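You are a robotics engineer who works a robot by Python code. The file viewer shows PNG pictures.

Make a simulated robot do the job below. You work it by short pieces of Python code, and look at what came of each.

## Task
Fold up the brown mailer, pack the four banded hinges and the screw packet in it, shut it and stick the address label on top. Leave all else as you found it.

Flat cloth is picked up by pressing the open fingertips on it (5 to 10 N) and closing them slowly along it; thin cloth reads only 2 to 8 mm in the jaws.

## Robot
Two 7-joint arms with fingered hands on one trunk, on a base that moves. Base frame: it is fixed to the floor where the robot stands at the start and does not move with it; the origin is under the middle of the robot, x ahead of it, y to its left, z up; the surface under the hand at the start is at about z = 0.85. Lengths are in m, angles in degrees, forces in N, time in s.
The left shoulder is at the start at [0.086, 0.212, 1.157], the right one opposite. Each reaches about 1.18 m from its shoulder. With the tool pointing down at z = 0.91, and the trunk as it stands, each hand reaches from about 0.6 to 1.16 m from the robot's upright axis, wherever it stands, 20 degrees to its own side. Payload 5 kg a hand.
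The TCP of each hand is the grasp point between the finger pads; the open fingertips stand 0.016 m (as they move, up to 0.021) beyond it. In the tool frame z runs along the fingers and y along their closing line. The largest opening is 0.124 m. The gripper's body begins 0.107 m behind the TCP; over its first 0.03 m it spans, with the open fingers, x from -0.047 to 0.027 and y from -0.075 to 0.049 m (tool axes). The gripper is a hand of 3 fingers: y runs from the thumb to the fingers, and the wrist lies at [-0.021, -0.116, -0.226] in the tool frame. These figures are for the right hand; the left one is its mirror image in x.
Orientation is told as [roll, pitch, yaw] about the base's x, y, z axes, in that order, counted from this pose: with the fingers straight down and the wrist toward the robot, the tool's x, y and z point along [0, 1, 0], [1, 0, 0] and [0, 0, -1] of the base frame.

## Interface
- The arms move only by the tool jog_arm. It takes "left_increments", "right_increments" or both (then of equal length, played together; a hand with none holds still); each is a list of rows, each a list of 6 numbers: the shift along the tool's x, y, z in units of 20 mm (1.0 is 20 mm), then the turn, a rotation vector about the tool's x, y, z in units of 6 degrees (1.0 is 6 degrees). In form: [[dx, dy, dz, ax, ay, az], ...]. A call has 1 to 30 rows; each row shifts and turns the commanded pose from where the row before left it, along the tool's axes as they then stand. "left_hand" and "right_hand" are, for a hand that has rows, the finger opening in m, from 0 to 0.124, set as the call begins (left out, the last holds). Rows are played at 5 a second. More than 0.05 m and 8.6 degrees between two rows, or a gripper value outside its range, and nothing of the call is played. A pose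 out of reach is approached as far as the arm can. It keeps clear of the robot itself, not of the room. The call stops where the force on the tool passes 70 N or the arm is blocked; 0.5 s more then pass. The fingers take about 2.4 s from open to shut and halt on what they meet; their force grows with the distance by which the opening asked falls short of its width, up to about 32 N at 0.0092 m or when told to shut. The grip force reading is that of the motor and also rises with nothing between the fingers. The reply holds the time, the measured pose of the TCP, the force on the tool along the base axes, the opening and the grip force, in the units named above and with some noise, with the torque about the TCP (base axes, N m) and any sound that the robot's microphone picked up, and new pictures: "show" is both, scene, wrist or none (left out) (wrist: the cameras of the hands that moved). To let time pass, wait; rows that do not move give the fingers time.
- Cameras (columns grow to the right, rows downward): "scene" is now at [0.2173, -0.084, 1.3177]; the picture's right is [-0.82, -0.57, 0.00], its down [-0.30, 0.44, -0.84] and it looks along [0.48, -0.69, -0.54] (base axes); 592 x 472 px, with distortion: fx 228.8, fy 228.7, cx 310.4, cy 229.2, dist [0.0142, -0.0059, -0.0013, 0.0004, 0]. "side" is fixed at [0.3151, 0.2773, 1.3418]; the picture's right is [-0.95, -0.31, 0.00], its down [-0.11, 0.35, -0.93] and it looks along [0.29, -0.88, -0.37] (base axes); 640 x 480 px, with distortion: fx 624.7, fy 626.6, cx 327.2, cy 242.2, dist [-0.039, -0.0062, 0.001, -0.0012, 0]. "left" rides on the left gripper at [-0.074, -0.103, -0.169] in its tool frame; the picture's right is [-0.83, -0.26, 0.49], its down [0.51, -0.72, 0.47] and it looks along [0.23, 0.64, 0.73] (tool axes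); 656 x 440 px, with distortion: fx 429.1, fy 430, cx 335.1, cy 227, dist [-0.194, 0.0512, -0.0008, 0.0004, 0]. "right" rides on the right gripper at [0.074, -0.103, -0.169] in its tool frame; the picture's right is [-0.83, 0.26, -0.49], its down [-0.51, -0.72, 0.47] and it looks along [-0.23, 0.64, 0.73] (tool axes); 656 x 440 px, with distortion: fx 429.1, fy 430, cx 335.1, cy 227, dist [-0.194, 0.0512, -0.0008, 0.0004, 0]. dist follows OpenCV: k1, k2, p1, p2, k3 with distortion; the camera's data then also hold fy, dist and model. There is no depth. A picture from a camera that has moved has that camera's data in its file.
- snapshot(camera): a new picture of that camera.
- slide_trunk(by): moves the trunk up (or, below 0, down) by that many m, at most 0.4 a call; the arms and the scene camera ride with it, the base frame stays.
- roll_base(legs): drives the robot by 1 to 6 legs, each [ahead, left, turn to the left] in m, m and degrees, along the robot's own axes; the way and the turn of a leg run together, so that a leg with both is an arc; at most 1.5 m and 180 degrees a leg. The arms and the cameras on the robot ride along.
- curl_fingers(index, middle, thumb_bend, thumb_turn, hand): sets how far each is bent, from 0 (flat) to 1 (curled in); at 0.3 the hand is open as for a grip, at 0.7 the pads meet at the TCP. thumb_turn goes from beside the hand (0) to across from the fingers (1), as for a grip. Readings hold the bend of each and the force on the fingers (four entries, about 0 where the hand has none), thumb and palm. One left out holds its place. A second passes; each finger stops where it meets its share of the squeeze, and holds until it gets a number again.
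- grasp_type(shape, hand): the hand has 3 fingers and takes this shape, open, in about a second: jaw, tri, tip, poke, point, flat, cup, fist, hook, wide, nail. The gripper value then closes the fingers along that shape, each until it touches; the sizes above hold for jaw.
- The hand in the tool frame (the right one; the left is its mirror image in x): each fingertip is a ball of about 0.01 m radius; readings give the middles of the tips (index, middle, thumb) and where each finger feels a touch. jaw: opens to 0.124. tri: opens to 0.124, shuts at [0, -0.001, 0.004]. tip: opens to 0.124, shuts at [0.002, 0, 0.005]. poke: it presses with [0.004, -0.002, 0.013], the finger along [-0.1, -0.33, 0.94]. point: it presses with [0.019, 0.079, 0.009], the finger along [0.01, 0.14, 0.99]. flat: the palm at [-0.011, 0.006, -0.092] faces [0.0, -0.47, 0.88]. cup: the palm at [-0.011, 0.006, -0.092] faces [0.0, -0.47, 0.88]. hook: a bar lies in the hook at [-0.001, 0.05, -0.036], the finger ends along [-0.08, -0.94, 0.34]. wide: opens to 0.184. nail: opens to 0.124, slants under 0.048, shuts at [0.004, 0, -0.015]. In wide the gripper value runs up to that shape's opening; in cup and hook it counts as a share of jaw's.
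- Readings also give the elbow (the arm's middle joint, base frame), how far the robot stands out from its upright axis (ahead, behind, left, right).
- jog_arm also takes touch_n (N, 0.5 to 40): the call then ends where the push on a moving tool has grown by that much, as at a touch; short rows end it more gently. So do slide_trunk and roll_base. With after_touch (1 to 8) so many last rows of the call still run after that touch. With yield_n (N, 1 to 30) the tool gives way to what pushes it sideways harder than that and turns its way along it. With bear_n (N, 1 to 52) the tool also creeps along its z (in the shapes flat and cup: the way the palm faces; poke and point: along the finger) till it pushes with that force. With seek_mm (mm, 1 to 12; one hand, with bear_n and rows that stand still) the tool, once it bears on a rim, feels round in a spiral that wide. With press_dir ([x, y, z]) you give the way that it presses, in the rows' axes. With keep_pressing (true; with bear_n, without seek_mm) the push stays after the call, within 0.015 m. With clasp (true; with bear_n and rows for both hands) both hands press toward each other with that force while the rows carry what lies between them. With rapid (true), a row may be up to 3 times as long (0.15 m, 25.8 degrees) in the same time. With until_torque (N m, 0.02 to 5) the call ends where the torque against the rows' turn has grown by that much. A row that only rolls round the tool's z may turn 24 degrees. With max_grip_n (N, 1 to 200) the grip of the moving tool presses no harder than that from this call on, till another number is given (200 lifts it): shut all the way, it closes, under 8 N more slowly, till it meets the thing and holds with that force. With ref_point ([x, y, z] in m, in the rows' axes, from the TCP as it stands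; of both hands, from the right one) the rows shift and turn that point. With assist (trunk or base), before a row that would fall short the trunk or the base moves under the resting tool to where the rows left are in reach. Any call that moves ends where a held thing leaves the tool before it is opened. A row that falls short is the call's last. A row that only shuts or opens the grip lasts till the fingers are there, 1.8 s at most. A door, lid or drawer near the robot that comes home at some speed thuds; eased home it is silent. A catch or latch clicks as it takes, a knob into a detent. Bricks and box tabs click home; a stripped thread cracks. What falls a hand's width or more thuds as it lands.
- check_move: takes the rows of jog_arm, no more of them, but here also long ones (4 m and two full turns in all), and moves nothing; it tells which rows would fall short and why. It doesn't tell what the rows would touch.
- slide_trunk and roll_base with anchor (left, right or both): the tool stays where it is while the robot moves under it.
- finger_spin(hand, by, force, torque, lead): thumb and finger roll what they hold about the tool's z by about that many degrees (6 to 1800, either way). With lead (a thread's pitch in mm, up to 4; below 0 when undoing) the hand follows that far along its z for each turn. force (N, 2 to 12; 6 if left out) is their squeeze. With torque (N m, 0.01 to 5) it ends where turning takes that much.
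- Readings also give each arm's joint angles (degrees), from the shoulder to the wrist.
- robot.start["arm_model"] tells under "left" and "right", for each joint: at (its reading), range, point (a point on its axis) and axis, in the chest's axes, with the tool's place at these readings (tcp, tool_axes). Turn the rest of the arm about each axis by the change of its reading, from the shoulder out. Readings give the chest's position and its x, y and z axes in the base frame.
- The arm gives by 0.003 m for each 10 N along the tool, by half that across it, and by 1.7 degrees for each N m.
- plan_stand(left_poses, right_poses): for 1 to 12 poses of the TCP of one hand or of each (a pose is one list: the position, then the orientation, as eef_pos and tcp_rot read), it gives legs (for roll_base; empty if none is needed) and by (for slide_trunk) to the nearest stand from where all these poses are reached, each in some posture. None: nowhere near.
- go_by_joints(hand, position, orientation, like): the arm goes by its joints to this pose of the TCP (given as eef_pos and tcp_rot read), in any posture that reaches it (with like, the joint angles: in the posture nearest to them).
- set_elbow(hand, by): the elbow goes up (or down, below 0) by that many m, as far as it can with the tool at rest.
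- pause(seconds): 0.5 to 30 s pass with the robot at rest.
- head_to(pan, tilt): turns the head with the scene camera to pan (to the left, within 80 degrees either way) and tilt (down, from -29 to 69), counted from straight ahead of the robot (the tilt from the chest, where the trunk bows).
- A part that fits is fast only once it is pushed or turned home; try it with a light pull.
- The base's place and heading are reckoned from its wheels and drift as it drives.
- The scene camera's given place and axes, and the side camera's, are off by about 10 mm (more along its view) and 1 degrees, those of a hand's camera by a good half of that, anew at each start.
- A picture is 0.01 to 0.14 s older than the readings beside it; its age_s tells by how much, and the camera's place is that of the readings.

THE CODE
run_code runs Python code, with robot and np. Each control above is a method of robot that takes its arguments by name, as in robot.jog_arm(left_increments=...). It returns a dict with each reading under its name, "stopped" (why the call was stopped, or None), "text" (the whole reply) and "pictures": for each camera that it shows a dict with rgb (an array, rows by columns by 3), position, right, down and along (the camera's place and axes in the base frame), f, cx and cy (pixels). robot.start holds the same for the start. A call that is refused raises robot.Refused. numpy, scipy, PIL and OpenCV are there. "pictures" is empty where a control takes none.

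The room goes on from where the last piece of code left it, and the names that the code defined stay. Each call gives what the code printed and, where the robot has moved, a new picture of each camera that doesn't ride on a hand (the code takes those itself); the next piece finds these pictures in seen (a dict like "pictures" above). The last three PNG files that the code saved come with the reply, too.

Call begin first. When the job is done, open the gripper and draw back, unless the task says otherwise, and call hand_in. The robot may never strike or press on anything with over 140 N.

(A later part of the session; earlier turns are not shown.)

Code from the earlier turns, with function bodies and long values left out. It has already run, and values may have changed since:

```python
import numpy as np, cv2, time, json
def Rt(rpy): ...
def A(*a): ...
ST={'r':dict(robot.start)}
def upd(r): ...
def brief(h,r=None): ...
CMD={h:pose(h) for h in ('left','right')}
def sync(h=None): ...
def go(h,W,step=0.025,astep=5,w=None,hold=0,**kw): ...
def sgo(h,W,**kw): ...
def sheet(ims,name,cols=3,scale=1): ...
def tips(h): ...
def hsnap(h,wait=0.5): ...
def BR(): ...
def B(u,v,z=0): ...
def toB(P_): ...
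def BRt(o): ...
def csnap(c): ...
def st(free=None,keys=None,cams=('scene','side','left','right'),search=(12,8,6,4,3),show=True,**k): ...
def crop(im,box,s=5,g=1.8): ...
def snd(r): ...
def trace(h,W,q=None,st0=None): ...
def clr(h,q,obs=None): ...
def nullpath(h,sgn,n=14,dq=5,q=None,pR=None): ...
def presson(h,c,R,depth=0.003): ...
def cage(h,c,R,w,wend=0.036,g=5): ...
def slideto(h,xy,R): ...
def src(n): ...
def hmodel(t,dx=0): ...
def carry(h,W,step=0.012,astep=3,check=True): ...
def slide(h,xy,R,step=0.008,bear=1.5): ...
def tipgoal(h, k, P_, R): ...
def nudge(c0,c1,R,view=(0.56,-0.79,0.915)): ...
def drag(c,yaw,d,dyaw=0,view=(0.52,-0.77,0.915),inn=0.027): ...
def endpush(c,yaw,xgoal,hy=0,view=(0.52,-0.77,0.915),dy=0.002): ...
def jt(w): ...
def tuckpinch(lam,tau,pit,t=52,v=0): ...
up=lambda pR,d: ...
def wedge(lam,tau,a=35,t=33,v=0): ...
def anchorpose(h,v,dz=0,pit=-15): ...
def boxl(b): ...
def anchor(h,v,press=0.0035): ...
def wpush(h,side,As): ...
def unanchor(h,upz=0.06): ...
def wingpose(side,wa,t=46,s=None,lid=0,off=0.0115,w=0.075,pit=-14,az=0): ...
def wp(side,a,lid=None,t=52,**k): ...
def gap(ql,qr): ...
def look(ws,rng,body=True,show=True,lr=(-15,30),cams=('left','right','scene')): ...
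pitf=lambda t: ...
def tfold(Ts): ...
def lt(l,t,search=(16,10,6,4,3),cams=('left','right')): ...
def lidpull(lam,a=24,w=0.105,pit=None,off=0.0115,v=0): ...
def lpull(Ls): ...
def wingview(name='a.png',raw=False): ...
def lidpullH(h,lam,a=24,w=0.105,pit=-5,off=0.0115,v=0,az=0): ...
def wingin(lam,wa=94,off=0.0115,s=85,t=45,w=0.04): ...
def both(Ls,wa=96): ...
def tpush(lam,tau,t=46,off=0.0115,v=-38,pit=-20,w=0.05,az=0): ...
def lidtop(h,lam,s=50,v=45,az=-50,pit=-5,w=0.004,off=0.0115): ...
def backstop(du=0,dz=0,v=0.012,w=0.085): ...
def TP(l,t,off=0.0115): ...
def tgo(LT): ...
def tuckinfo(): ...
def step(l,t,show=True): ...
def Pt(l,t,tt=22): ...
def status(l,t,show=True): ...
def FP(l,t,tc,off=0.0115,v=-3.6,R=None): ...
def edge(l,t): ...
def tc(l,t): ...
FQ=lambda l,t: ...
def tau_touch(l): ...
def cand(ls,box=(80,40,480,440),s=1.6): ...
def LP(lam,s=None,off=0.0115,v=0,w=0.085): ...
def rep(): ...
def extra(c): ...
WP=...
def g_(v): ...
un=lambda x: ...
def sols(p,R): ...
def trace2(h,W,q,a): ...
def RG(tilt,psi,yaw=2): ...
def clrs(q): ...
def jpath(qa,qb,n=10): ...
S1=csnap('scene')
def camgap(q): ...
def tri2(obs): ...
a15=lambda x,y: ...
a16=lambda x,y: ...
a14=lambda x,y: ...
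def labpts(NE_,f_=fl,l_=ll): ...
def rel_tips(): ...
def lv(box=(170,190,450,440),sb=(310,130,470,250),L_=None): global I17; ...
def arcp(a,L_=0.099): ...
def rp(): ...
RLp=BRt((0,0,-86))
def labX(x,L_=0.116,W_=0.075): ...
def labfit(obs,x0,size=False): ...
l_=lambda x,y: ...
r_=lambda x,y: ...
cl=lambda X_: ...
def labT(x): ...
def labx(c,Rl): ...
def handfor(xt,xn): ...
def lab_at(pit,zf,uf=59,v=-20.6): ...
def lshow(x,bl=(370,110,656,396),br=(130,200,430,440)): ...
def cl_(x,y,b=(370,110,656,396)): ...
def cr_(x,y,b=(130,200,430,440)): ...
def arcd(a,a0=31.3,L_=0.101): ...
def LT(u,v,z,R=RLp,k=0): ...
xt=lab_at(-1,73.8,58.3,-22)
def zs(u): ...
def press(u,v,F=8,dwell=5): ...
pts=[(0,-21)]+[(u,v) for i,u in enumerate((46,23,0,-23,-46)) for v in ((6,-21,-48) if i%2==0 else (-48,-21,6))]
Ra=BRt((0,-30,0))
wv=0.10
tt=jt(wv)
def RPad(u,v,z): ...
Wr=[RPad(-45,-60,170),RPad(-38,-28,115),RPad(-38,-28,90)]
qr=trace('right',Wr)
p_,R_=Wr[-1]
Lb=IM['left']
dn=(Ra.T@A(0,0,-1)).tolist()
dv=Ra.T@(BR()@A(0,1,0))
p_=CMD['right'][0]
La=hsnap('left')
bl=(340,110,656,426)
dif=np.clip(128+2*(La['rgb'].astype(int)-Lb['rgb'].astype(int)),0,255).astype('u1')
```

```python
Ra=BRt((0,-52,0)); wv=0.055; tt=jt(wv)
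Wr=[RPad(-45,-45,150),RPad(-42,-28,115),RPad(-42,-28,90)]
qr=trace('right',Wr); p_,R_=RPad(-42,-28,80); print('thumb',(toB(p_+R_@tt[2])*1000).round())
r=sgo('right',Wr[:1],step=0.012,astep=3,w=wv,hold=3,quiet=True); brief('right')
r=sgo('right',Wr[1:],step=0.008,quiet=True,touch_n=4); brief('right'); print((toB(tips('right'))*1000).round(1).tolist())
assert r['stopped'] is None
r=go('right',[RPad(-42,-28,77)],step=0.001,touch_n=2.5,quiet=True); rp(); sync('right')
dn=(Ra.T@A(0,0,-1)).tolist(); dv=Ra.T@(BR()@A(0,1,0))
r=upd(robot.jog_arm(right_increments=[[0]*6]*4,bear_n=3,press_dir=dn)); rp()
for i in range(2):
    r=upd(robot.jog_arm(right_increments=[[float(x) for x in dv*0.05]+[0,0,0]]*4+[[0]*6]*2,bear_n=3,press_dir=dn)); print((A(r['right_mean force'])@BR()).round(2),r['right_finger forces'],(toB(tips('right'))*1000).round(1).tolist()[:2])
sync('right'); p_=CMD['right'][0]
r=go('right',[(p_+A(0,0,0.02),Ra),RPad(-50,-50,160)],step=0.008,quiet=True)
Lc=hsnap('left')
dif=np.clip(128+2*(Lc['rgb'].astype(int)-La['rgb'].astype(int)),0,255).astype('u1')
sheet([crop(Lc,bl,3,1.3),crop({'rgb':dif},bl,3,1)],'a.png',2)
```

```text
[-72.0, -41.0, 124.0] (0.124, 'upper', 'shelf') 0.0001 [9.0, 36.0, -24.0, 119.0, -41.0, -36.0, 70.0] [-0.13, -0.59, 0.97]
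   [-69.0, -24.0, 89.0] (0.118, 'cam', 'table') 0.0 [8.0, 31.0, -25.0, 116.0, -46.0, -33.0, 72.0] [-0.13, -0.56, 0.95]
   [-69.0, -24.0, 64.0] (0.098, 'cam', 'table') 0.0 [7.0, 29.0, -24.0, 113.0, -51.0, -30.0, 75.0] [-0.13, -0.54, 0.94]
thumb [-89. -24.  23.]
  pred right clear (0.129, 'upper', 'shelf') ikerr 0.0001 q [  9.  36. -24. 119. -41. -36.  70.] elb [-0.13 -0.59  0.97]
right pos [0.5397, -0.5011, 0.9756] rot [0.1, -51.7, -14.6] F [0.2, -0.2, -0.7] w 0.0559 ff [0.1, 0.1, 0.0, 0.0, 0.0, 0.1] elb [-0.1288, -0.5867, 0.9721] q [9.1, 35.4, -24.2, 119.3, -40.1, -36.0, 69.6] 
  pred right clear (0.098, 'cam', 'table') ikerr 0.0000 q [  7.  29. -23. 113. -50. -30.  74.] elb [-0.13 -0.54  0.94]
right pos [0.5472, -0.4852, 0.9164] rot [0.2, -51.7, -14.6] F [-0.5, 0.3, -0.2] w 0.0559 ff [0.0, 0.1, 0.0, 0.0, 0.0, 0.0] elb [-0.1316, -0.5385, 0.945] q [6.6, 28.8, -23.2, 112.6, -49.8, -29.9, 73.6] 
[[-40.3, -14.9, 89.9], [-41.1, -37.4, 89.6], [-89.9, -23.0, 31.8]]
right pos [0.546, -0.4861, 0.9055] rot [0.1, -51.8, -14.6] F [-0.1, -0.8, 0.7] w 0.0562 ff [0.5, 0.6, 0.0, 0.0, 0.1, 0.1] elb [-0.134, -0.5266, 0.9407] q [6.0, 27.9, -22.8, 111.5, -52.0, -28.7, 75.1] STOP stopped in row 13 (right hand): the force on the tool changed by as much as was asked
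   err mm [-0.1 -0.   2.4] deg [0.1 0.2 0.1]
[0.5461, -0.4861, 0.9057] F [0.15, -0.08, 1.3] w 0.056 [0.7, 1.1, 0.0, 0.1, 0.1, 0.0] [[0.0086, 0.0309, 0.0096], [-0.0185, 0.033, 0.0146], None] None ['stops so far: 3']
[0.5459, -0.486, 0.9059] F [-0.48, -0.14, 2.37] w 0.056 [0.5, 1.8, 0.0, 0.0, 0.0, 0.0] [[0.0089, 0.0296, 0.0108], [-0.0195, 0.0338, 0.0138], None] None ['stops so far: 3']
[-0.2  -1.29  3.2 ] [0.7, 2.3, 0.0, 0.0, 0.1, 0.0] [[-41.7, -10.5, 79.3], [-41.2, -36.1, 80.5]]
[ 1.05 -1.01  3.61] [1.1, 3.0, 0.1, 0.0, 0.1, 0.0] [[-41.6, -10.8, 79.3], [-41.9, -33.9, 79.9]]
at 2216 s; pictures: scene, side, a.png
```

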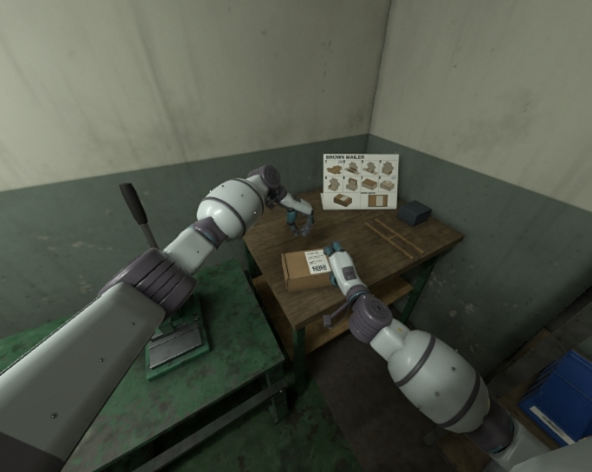

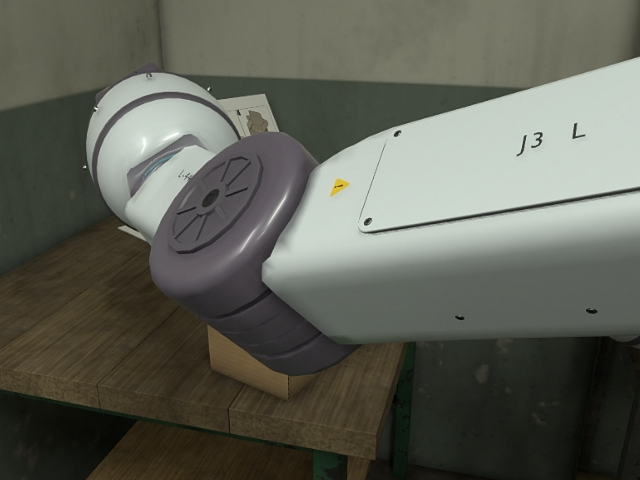

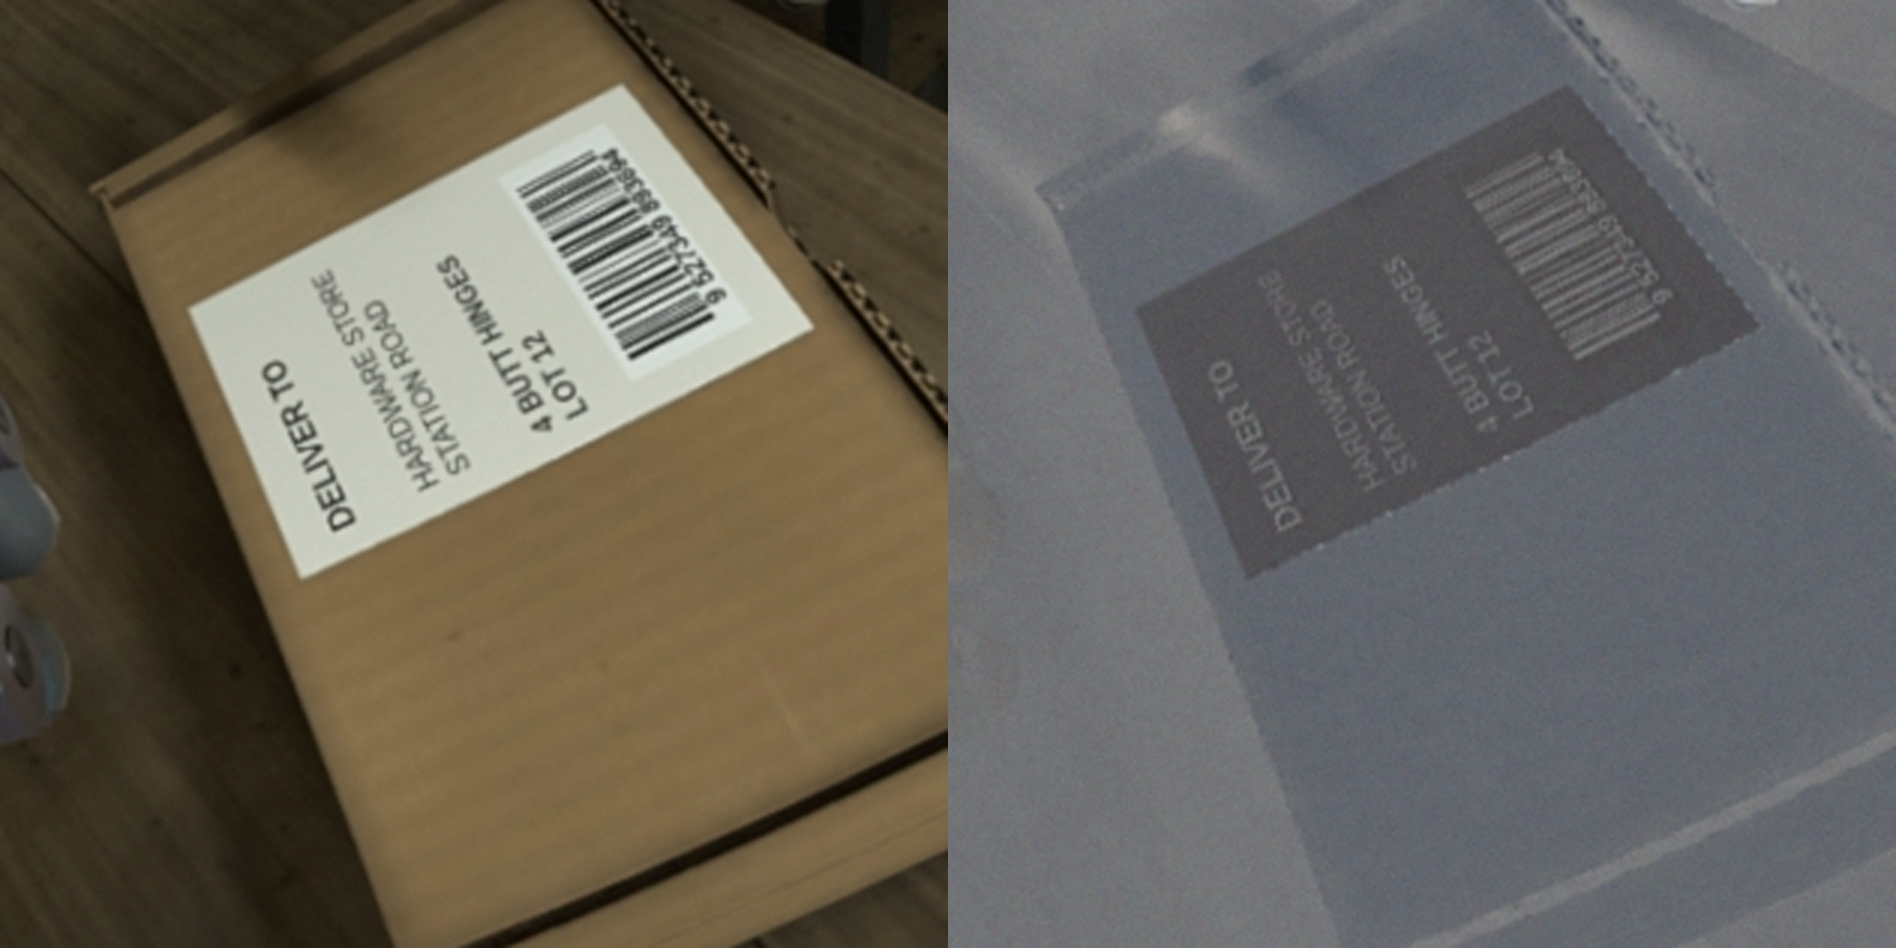

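```python
Wr=[(B(-0.09,-0.06,0.20),BRt((0,-40,0))),(B(-0.11,-0.07,0.26),BRt((0,-30,0)))]
trace('right',Wr)
WPk=[(B(0.09,0.03,0.20),RLp),(A(0.66,-0.33,1.08),Rt((0,0,-55))),WP[2],WP[3],WP[4],WP[5]]
trace('left',WPk)
for i,w_ in enumerate(WPk):
    r=sgo('left',[w_],quiet=True,**({'w':0.10} if i==5 else {}),hold=6 if i==5 else 0); brief('left')
for w_ in Wr: r=sgo('right',[w_],step=0.015,astep=3,w=0.10,hold=3,quiet=True); brief('right')
upd(robot.pause(seconds=30)); print(snd(ST['r']))
SE=csnap('side'); s0=robot.start['pictures']['side']
sheet([crop(s0,(0,0,640,480),1.5,1.4),crop(SE,(0,0,640,480),1.5,1.4),crop(SE,(190,255,390,405),4.8,1.5)],'a.png',2)
```

```text
[-90.0, -60.0, 200.0] (0.105, 'upper', 'shelf') 0.0 [19.0, 48.0, -27.0, 130.0, -11.0, -55.0, 58.0] [-0.1, -0.68, 1.05]
   [-110.0, -70.0, 260.0] (0.064, 'upper', 'shelf') 0.0 [29.0, 53.0, -26.0, 135.0, 11.0, -69.0, 53.0] [-0.06, -0.72, 1.1]
   [90.0, 30.0, 200.0] (0.166, 'fore', 'lv7') 0.0 [77.0, 5.0, -52.0, 54.0, 77.0, -77.0, -48.0] [0.47, -0.03, 1.21]
   [2.0, 156.0, 228.0] (0.124, 'fore', 'ram') 0.0 [66.0, 27.0, -51.0, 99.0, 51.0, -78.0, 16.0] [0.45, 0.16, 1.15]
   [-105.0, 210.0, 208.0] (0.136, 'fore', 'ram') 0.0 [57.0, 32.0, -51.0, 121.0, 31.0, -97.0, 54.0] [0.41, 0.21, 1.1]
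   [-143.0, 438.0, 253.0] (0.173, 'fore', 'ram') 0.0 [48.0, 58.0, -35.0, 131.0, 42.0, -95.0, 59.0] [0.33, 0.4, 1.17]
   [-203.0, 629.0, 253.0] (0.243, 'fore', 'ram') 0.0 [26.0, 90.0, -23.0, 132.0, 50.0, -77.0, 80.0] [0.2, 0.53, 1.36]
   [-341.0, 841.0, 208.0] (0.247, 'cam', 'ram') 0.0 [31.0, 121.0, -58.0, 128.0, 43.0, -43.0, 104.0] [0.09, 0.51, 1.58]
  pred left clear (0.166, 'fore', 'lv7') ikerr 0.0000 q [ 77.   5. -52.  54.  77. -77. -48.] elb [ 0.47 -0.03  1.21]
left pos [0.7159, -0.4693, 1.0477] rot [-0.1, -0.1, -101.3] F [0.3, 0.3, -0.9] w 0.0046 ff [0.1, 0.0, 0.0, 0.1, 0.0, 0.1] elb [0.4679, -0.0308, 1.2046] q [76.4, 5.2, -51.4, 54.1, 77.1, -77.5, -48.8] 
  pred left clear (0.122, 'fore', 'ram') ikerr 0.0002 q [ 66.  27. -51.  99.  51. -78.  16.] elb [0.45 0.16 1.14]
left pos [0.6635, -0.3259, 1.0772] rot [-0.3, -0.4, -55.2] F [-0.2, 0.3, -0.5] w 0.0046 ff [0.0, 0.0, 0.0, 0.1, 0.0, 0.0] elb [0.4496, 0.1587, 1.1391] q [64.5, 26.7, -49.6, 98.6, 51.0, -77.8, 14.3] 
  pred left clear (0.134, 'fore', 'ram') ikerr 0.0000 q [ 56.  31. -50. 121.  30. -98.  53.] elb [0.41 0.21 1.1 ]
left pos [0.573, -0.247, 1.0541] rot [0.0, 0.1, -21.8] F [-0.3, -1.2, 0.1] w 0.0046 ff [0.1, 0.0, 0.0, 0.0, 0.0, 0.0] elb [0.4052, 0.2113, 1.0947] q [55.5, 31.8, -50.0, 120.6, 29.5, -97.1, 53.0] 
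  pred left clear (0.173, 'fore', 'ram') ikerr 0.0000 q [ 46.  56. -33. 131.  41. -96.  58.] elb [0.33 0.4  1.16]
left pos [0.5939, -0.0175, 1.0993] rot [-0.2, 0.1, -7.2] F [0.2, 0.4, 0.0] w 0.0046 ff [0.1, 0.0, 0.0, 0.1, 0.1, 0.0] elb [0.3278, 0.399, 1.1608] q [46.0, 56.4, -32.9, 130.2, 41.1, -94.8, 57.3] 
  pred left clear (0.242, 'fore', 'ram') ikerr 0.0001 q [ 21.  89. -17. 132.  49. -78.  79.] elb [0.21 0.53 1.36]
left pos [0.5853, 0.1835, 1.1006] rot [-0.3, 0.3, 14.6] F [-0.2, -0.1, 0.0] w 0.0046 ff [0.0, 0.1, 0.0, 0.0, 0.0, 0.1] elb [0.2031, 0.5274, 1.3637] q [23.7, 89.8, -20.5, 131.5, 49.7, -76.0, 78.8] 
  pred left clear (0.247, 'cam', 'ram') ikerr 0.0002 q [ 30. 122. -58. 128.  43. -43. 105.] elb [0.1  0.5  1.59]
left pos [0.5041, 0.4241, 1.0556] rot [-0.2, 0.3, 34.7] F [-0.7, -0.4, 0.3] w 0.1011 ff [0.0, 0.0, 0.0, 0.1, 0.0, 0.0] elb [0.0976, 0.5097, 1.5759] q [31.1, 120.5, -58.6, 127.1, 43.6, -42.9, 103.2] 
  pred right clear (0.105, 'upper', 'shelf') ikerr 0.0000 q [ 19.  48. -27. 130. -11. -54.  58.] elb [-0.1  -0.68  1.05]
right pos [0.5183, -0.5135, 1.0495] rot [0.3, -39.8, -14.9] F [0.5, -0.6, 0.1] w 0.098 ff [0.1, 0.0, 0.0, 0.1, 0.0, 0.0] elb [-0.0907, -0.6785, 1.045] q [19.4, 47.5, -27.7, 129.8, -10.7, -54.8, 58.5] 
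  pred right clear (0.063, 'upper', 'shelf') ikerr 0.0001 q [ 29.  54. -27. 135.  11. -68.  53.] elb [-0.06 -0.72  1.1 ]
right pos [0.4961, -0.521, 1.1108] rot [0.0, -29.8, -14.7] F [1.1, -0.8, 0.8] w 0.098 ff [0.0, 0.1, 0.1, 0.0, 0.0, 0.0] elb [-0.0589, -0.7173, 1.0934] q [29.0, 52.5, -26.4, 135.1, 10.5, -69.1, 52.2] 
['stops so far: 3']
at 2263 s; pictures: scene, side, a.png
```

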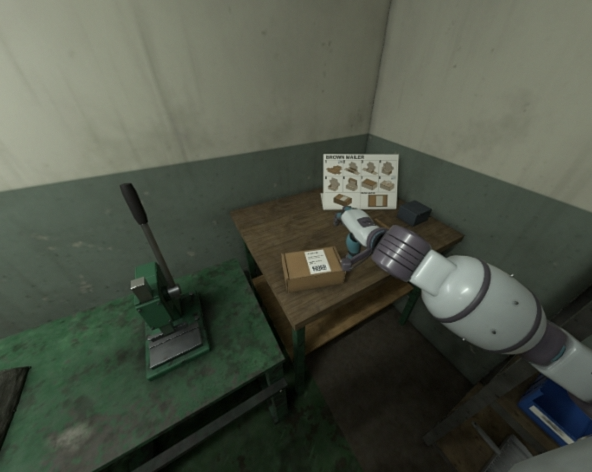

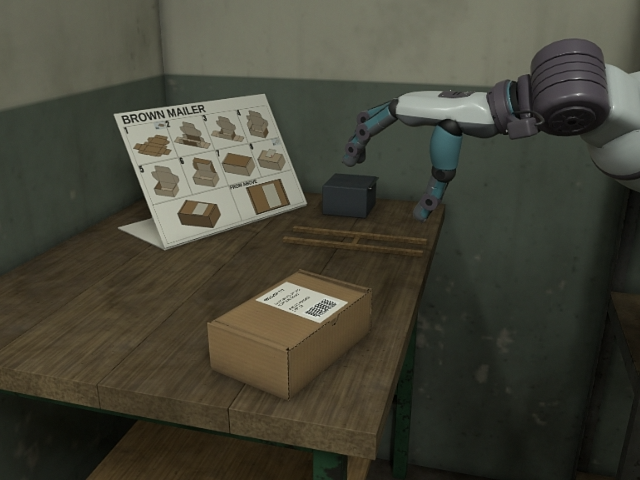

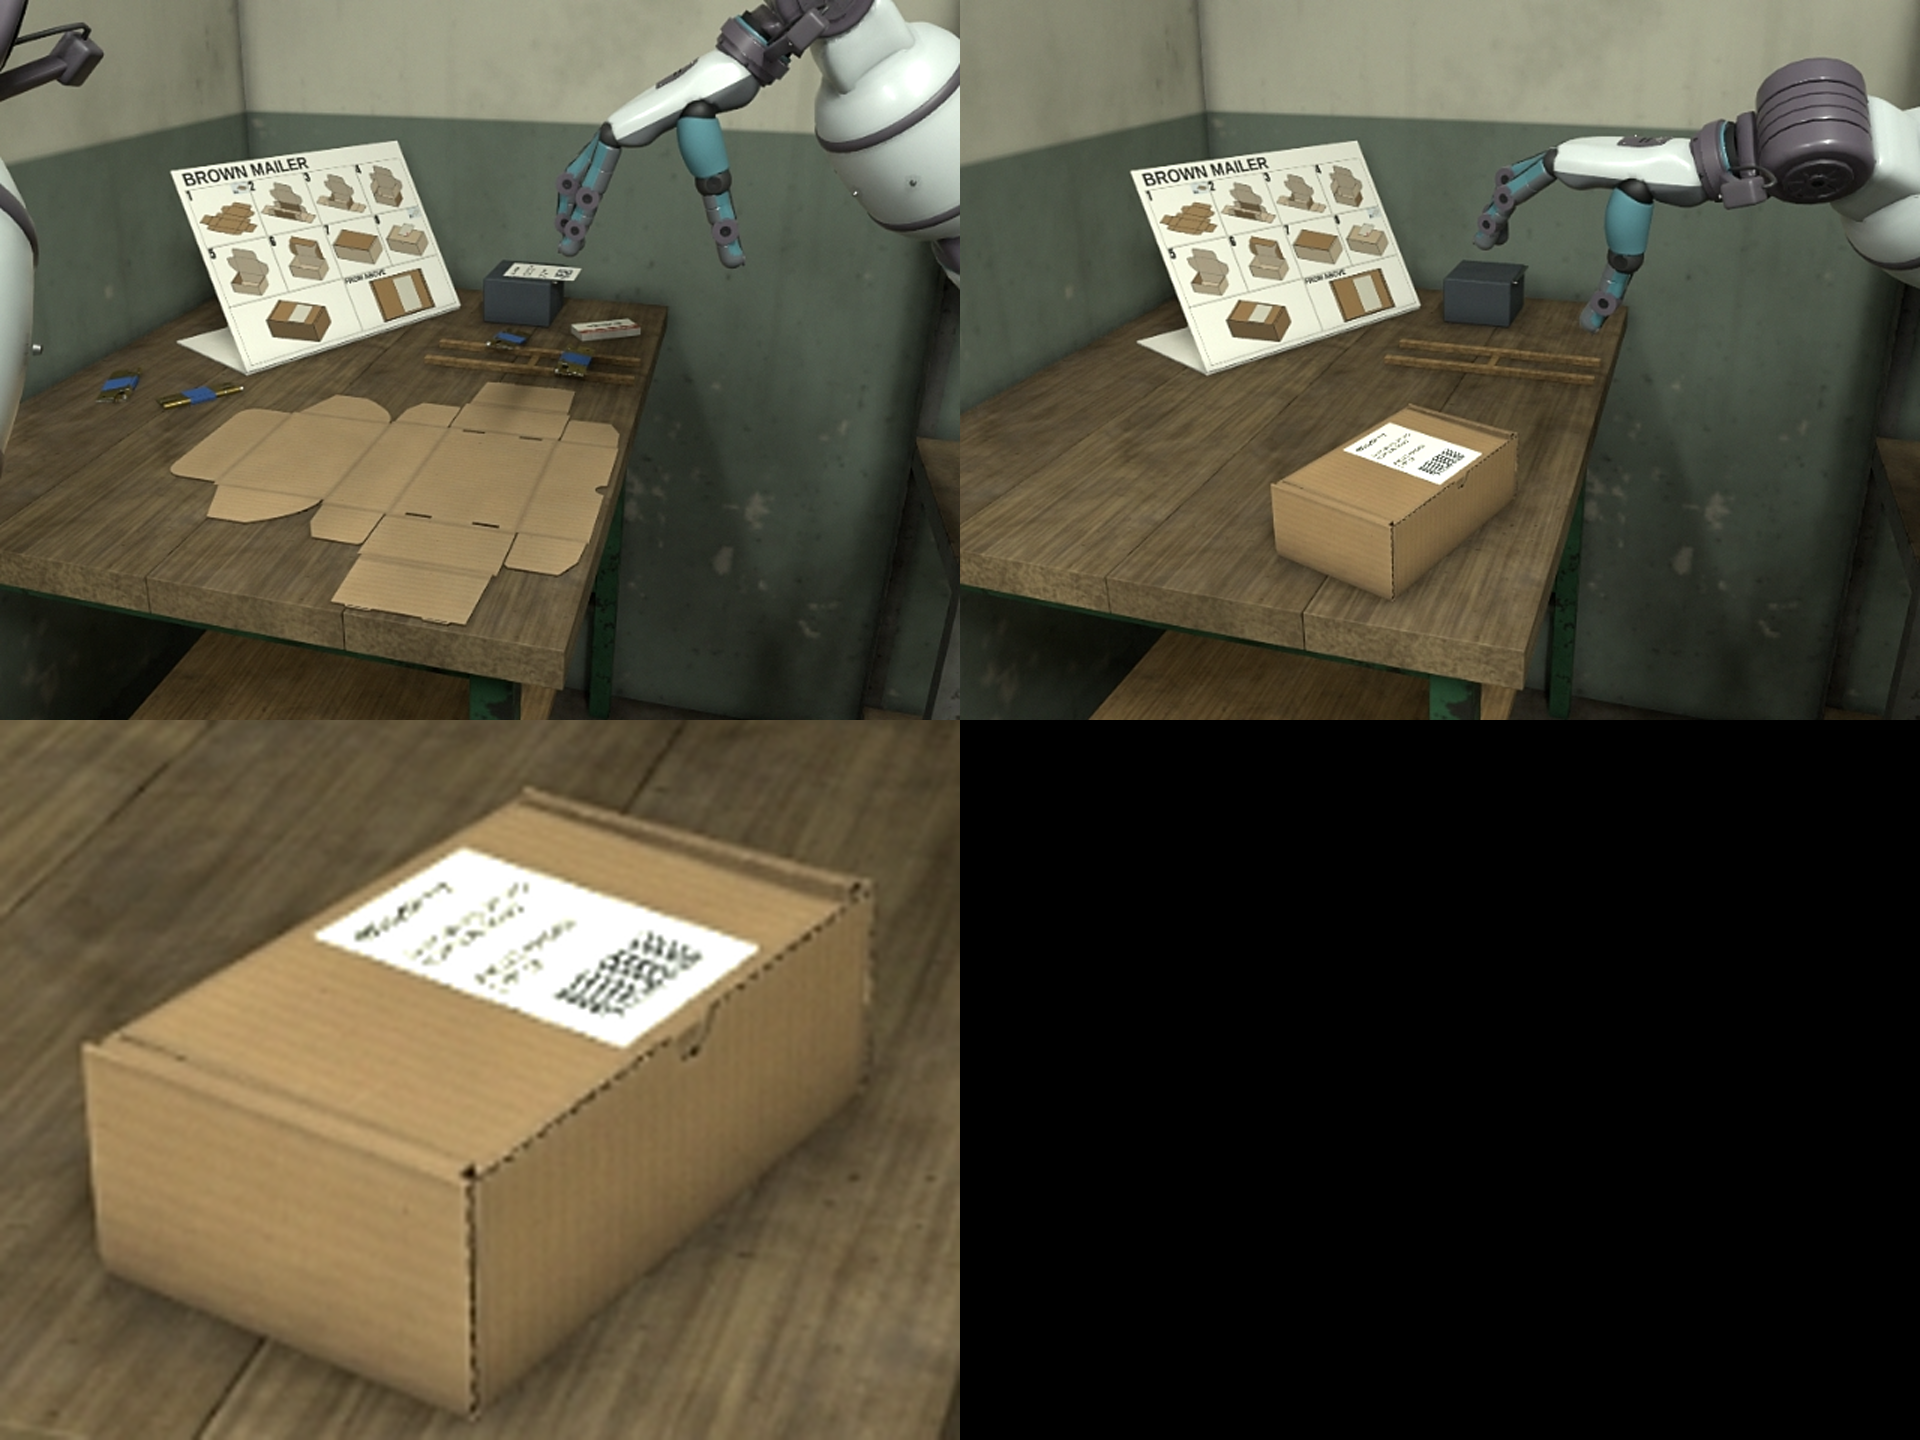

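```python
upd(robot.head_to(pan=-75,tilt=25)); a=csnap('scene')
upd(robot.head_to(pan=25,tilt=35)); b=csnap('scene')
upd(robot.head_to(pan=-12,tilt=35))
sheet([crop(robot.start['pictures']['scene'],(0,0,592,472),1.55,1.5),crop(a,(0,0,592,472),1.55,1.5),crop(b,(0,0,592,472),1.55,1.5),crop(S1,(0,0,592,472),1.55,1.5)],'a.png',2)
brief('right'); brief('left')
```

```text
right pos [0.4961, -0.521, 1.1107] rot [0.0, -29.8, -14.7] F [0.7, 0.6, -0.7] w 0.098 ff [0.1, 0.0, 0.0, 0.0, 0.1, 0.1] elb [-0.0589, -0.7173, 1.0934] q [29.0, 52.5, -26.4, 135.1, 10.5, -69.1, 52.2] 
left pos [0.504, 0.4242, 1.0556] rot [-0.2, 0.3, 34.7] F [-0.4, -0.5, -0.6] w 0.1011 ff [0.1, 0.1, 0.0, 0.0, 0.1, 0.1] elb [0.0995, 0.5081, 1.5795] q [30.9, 120.3, -58.6, 127.0, 43.6, -43.0, 103.1]
at 2269 s; pictures: scene, side, a.png
```

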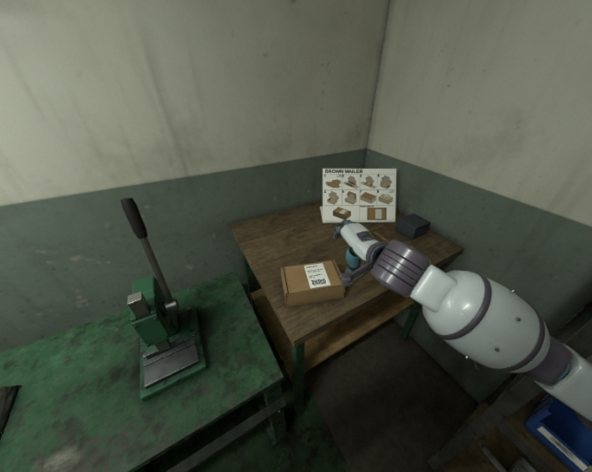

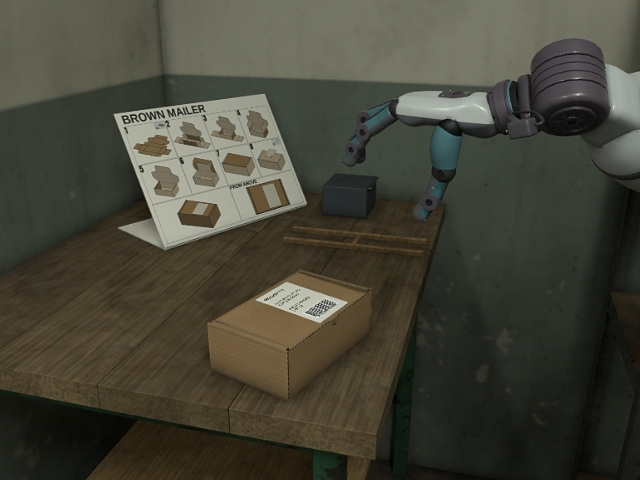

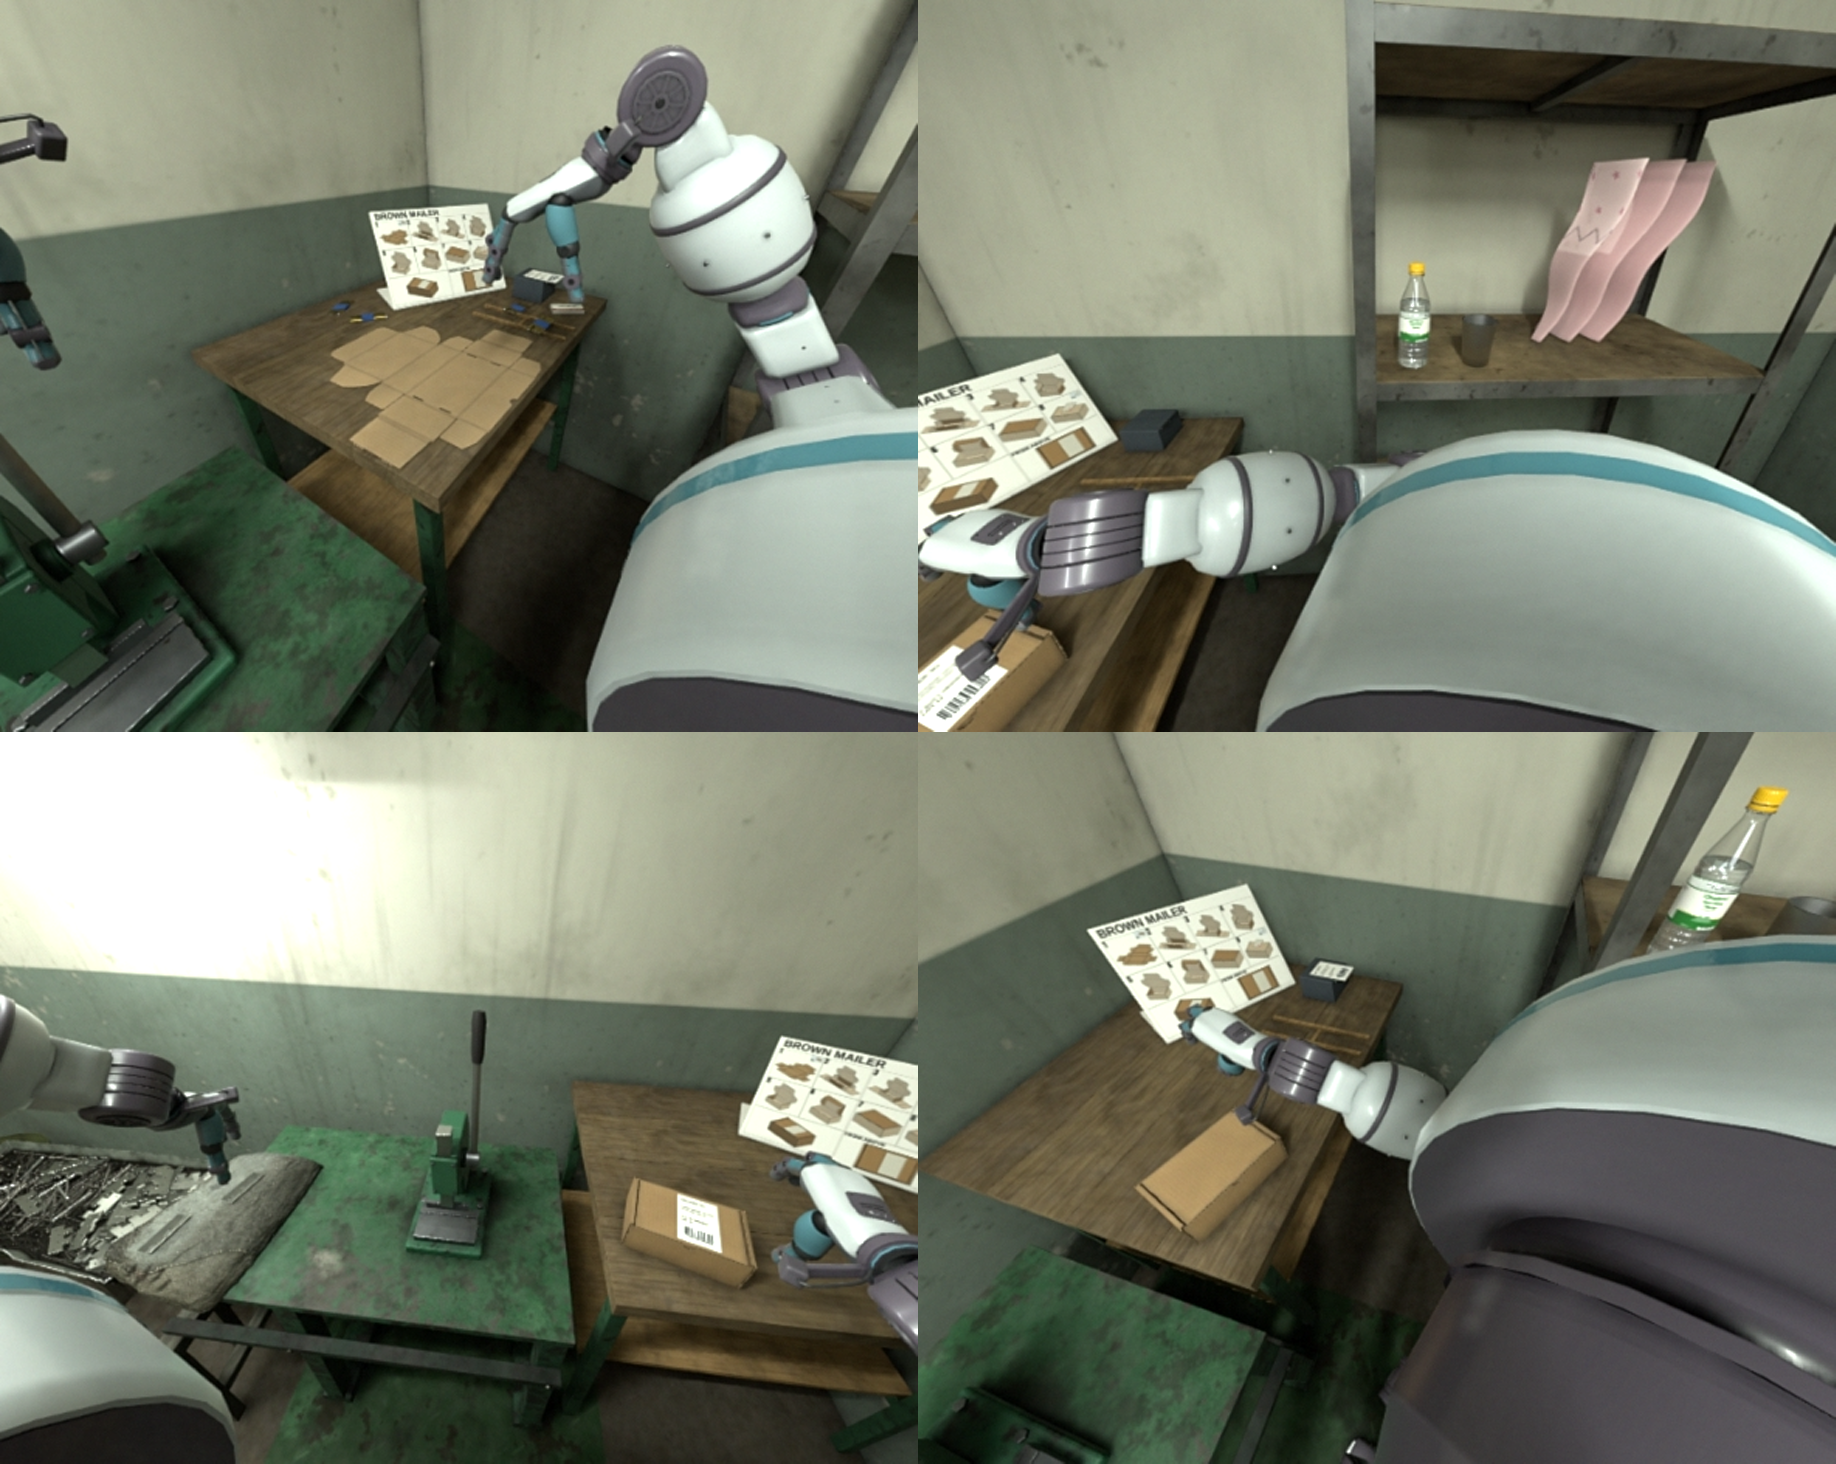

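Request:
hand_in()

```text
Handed in.
```

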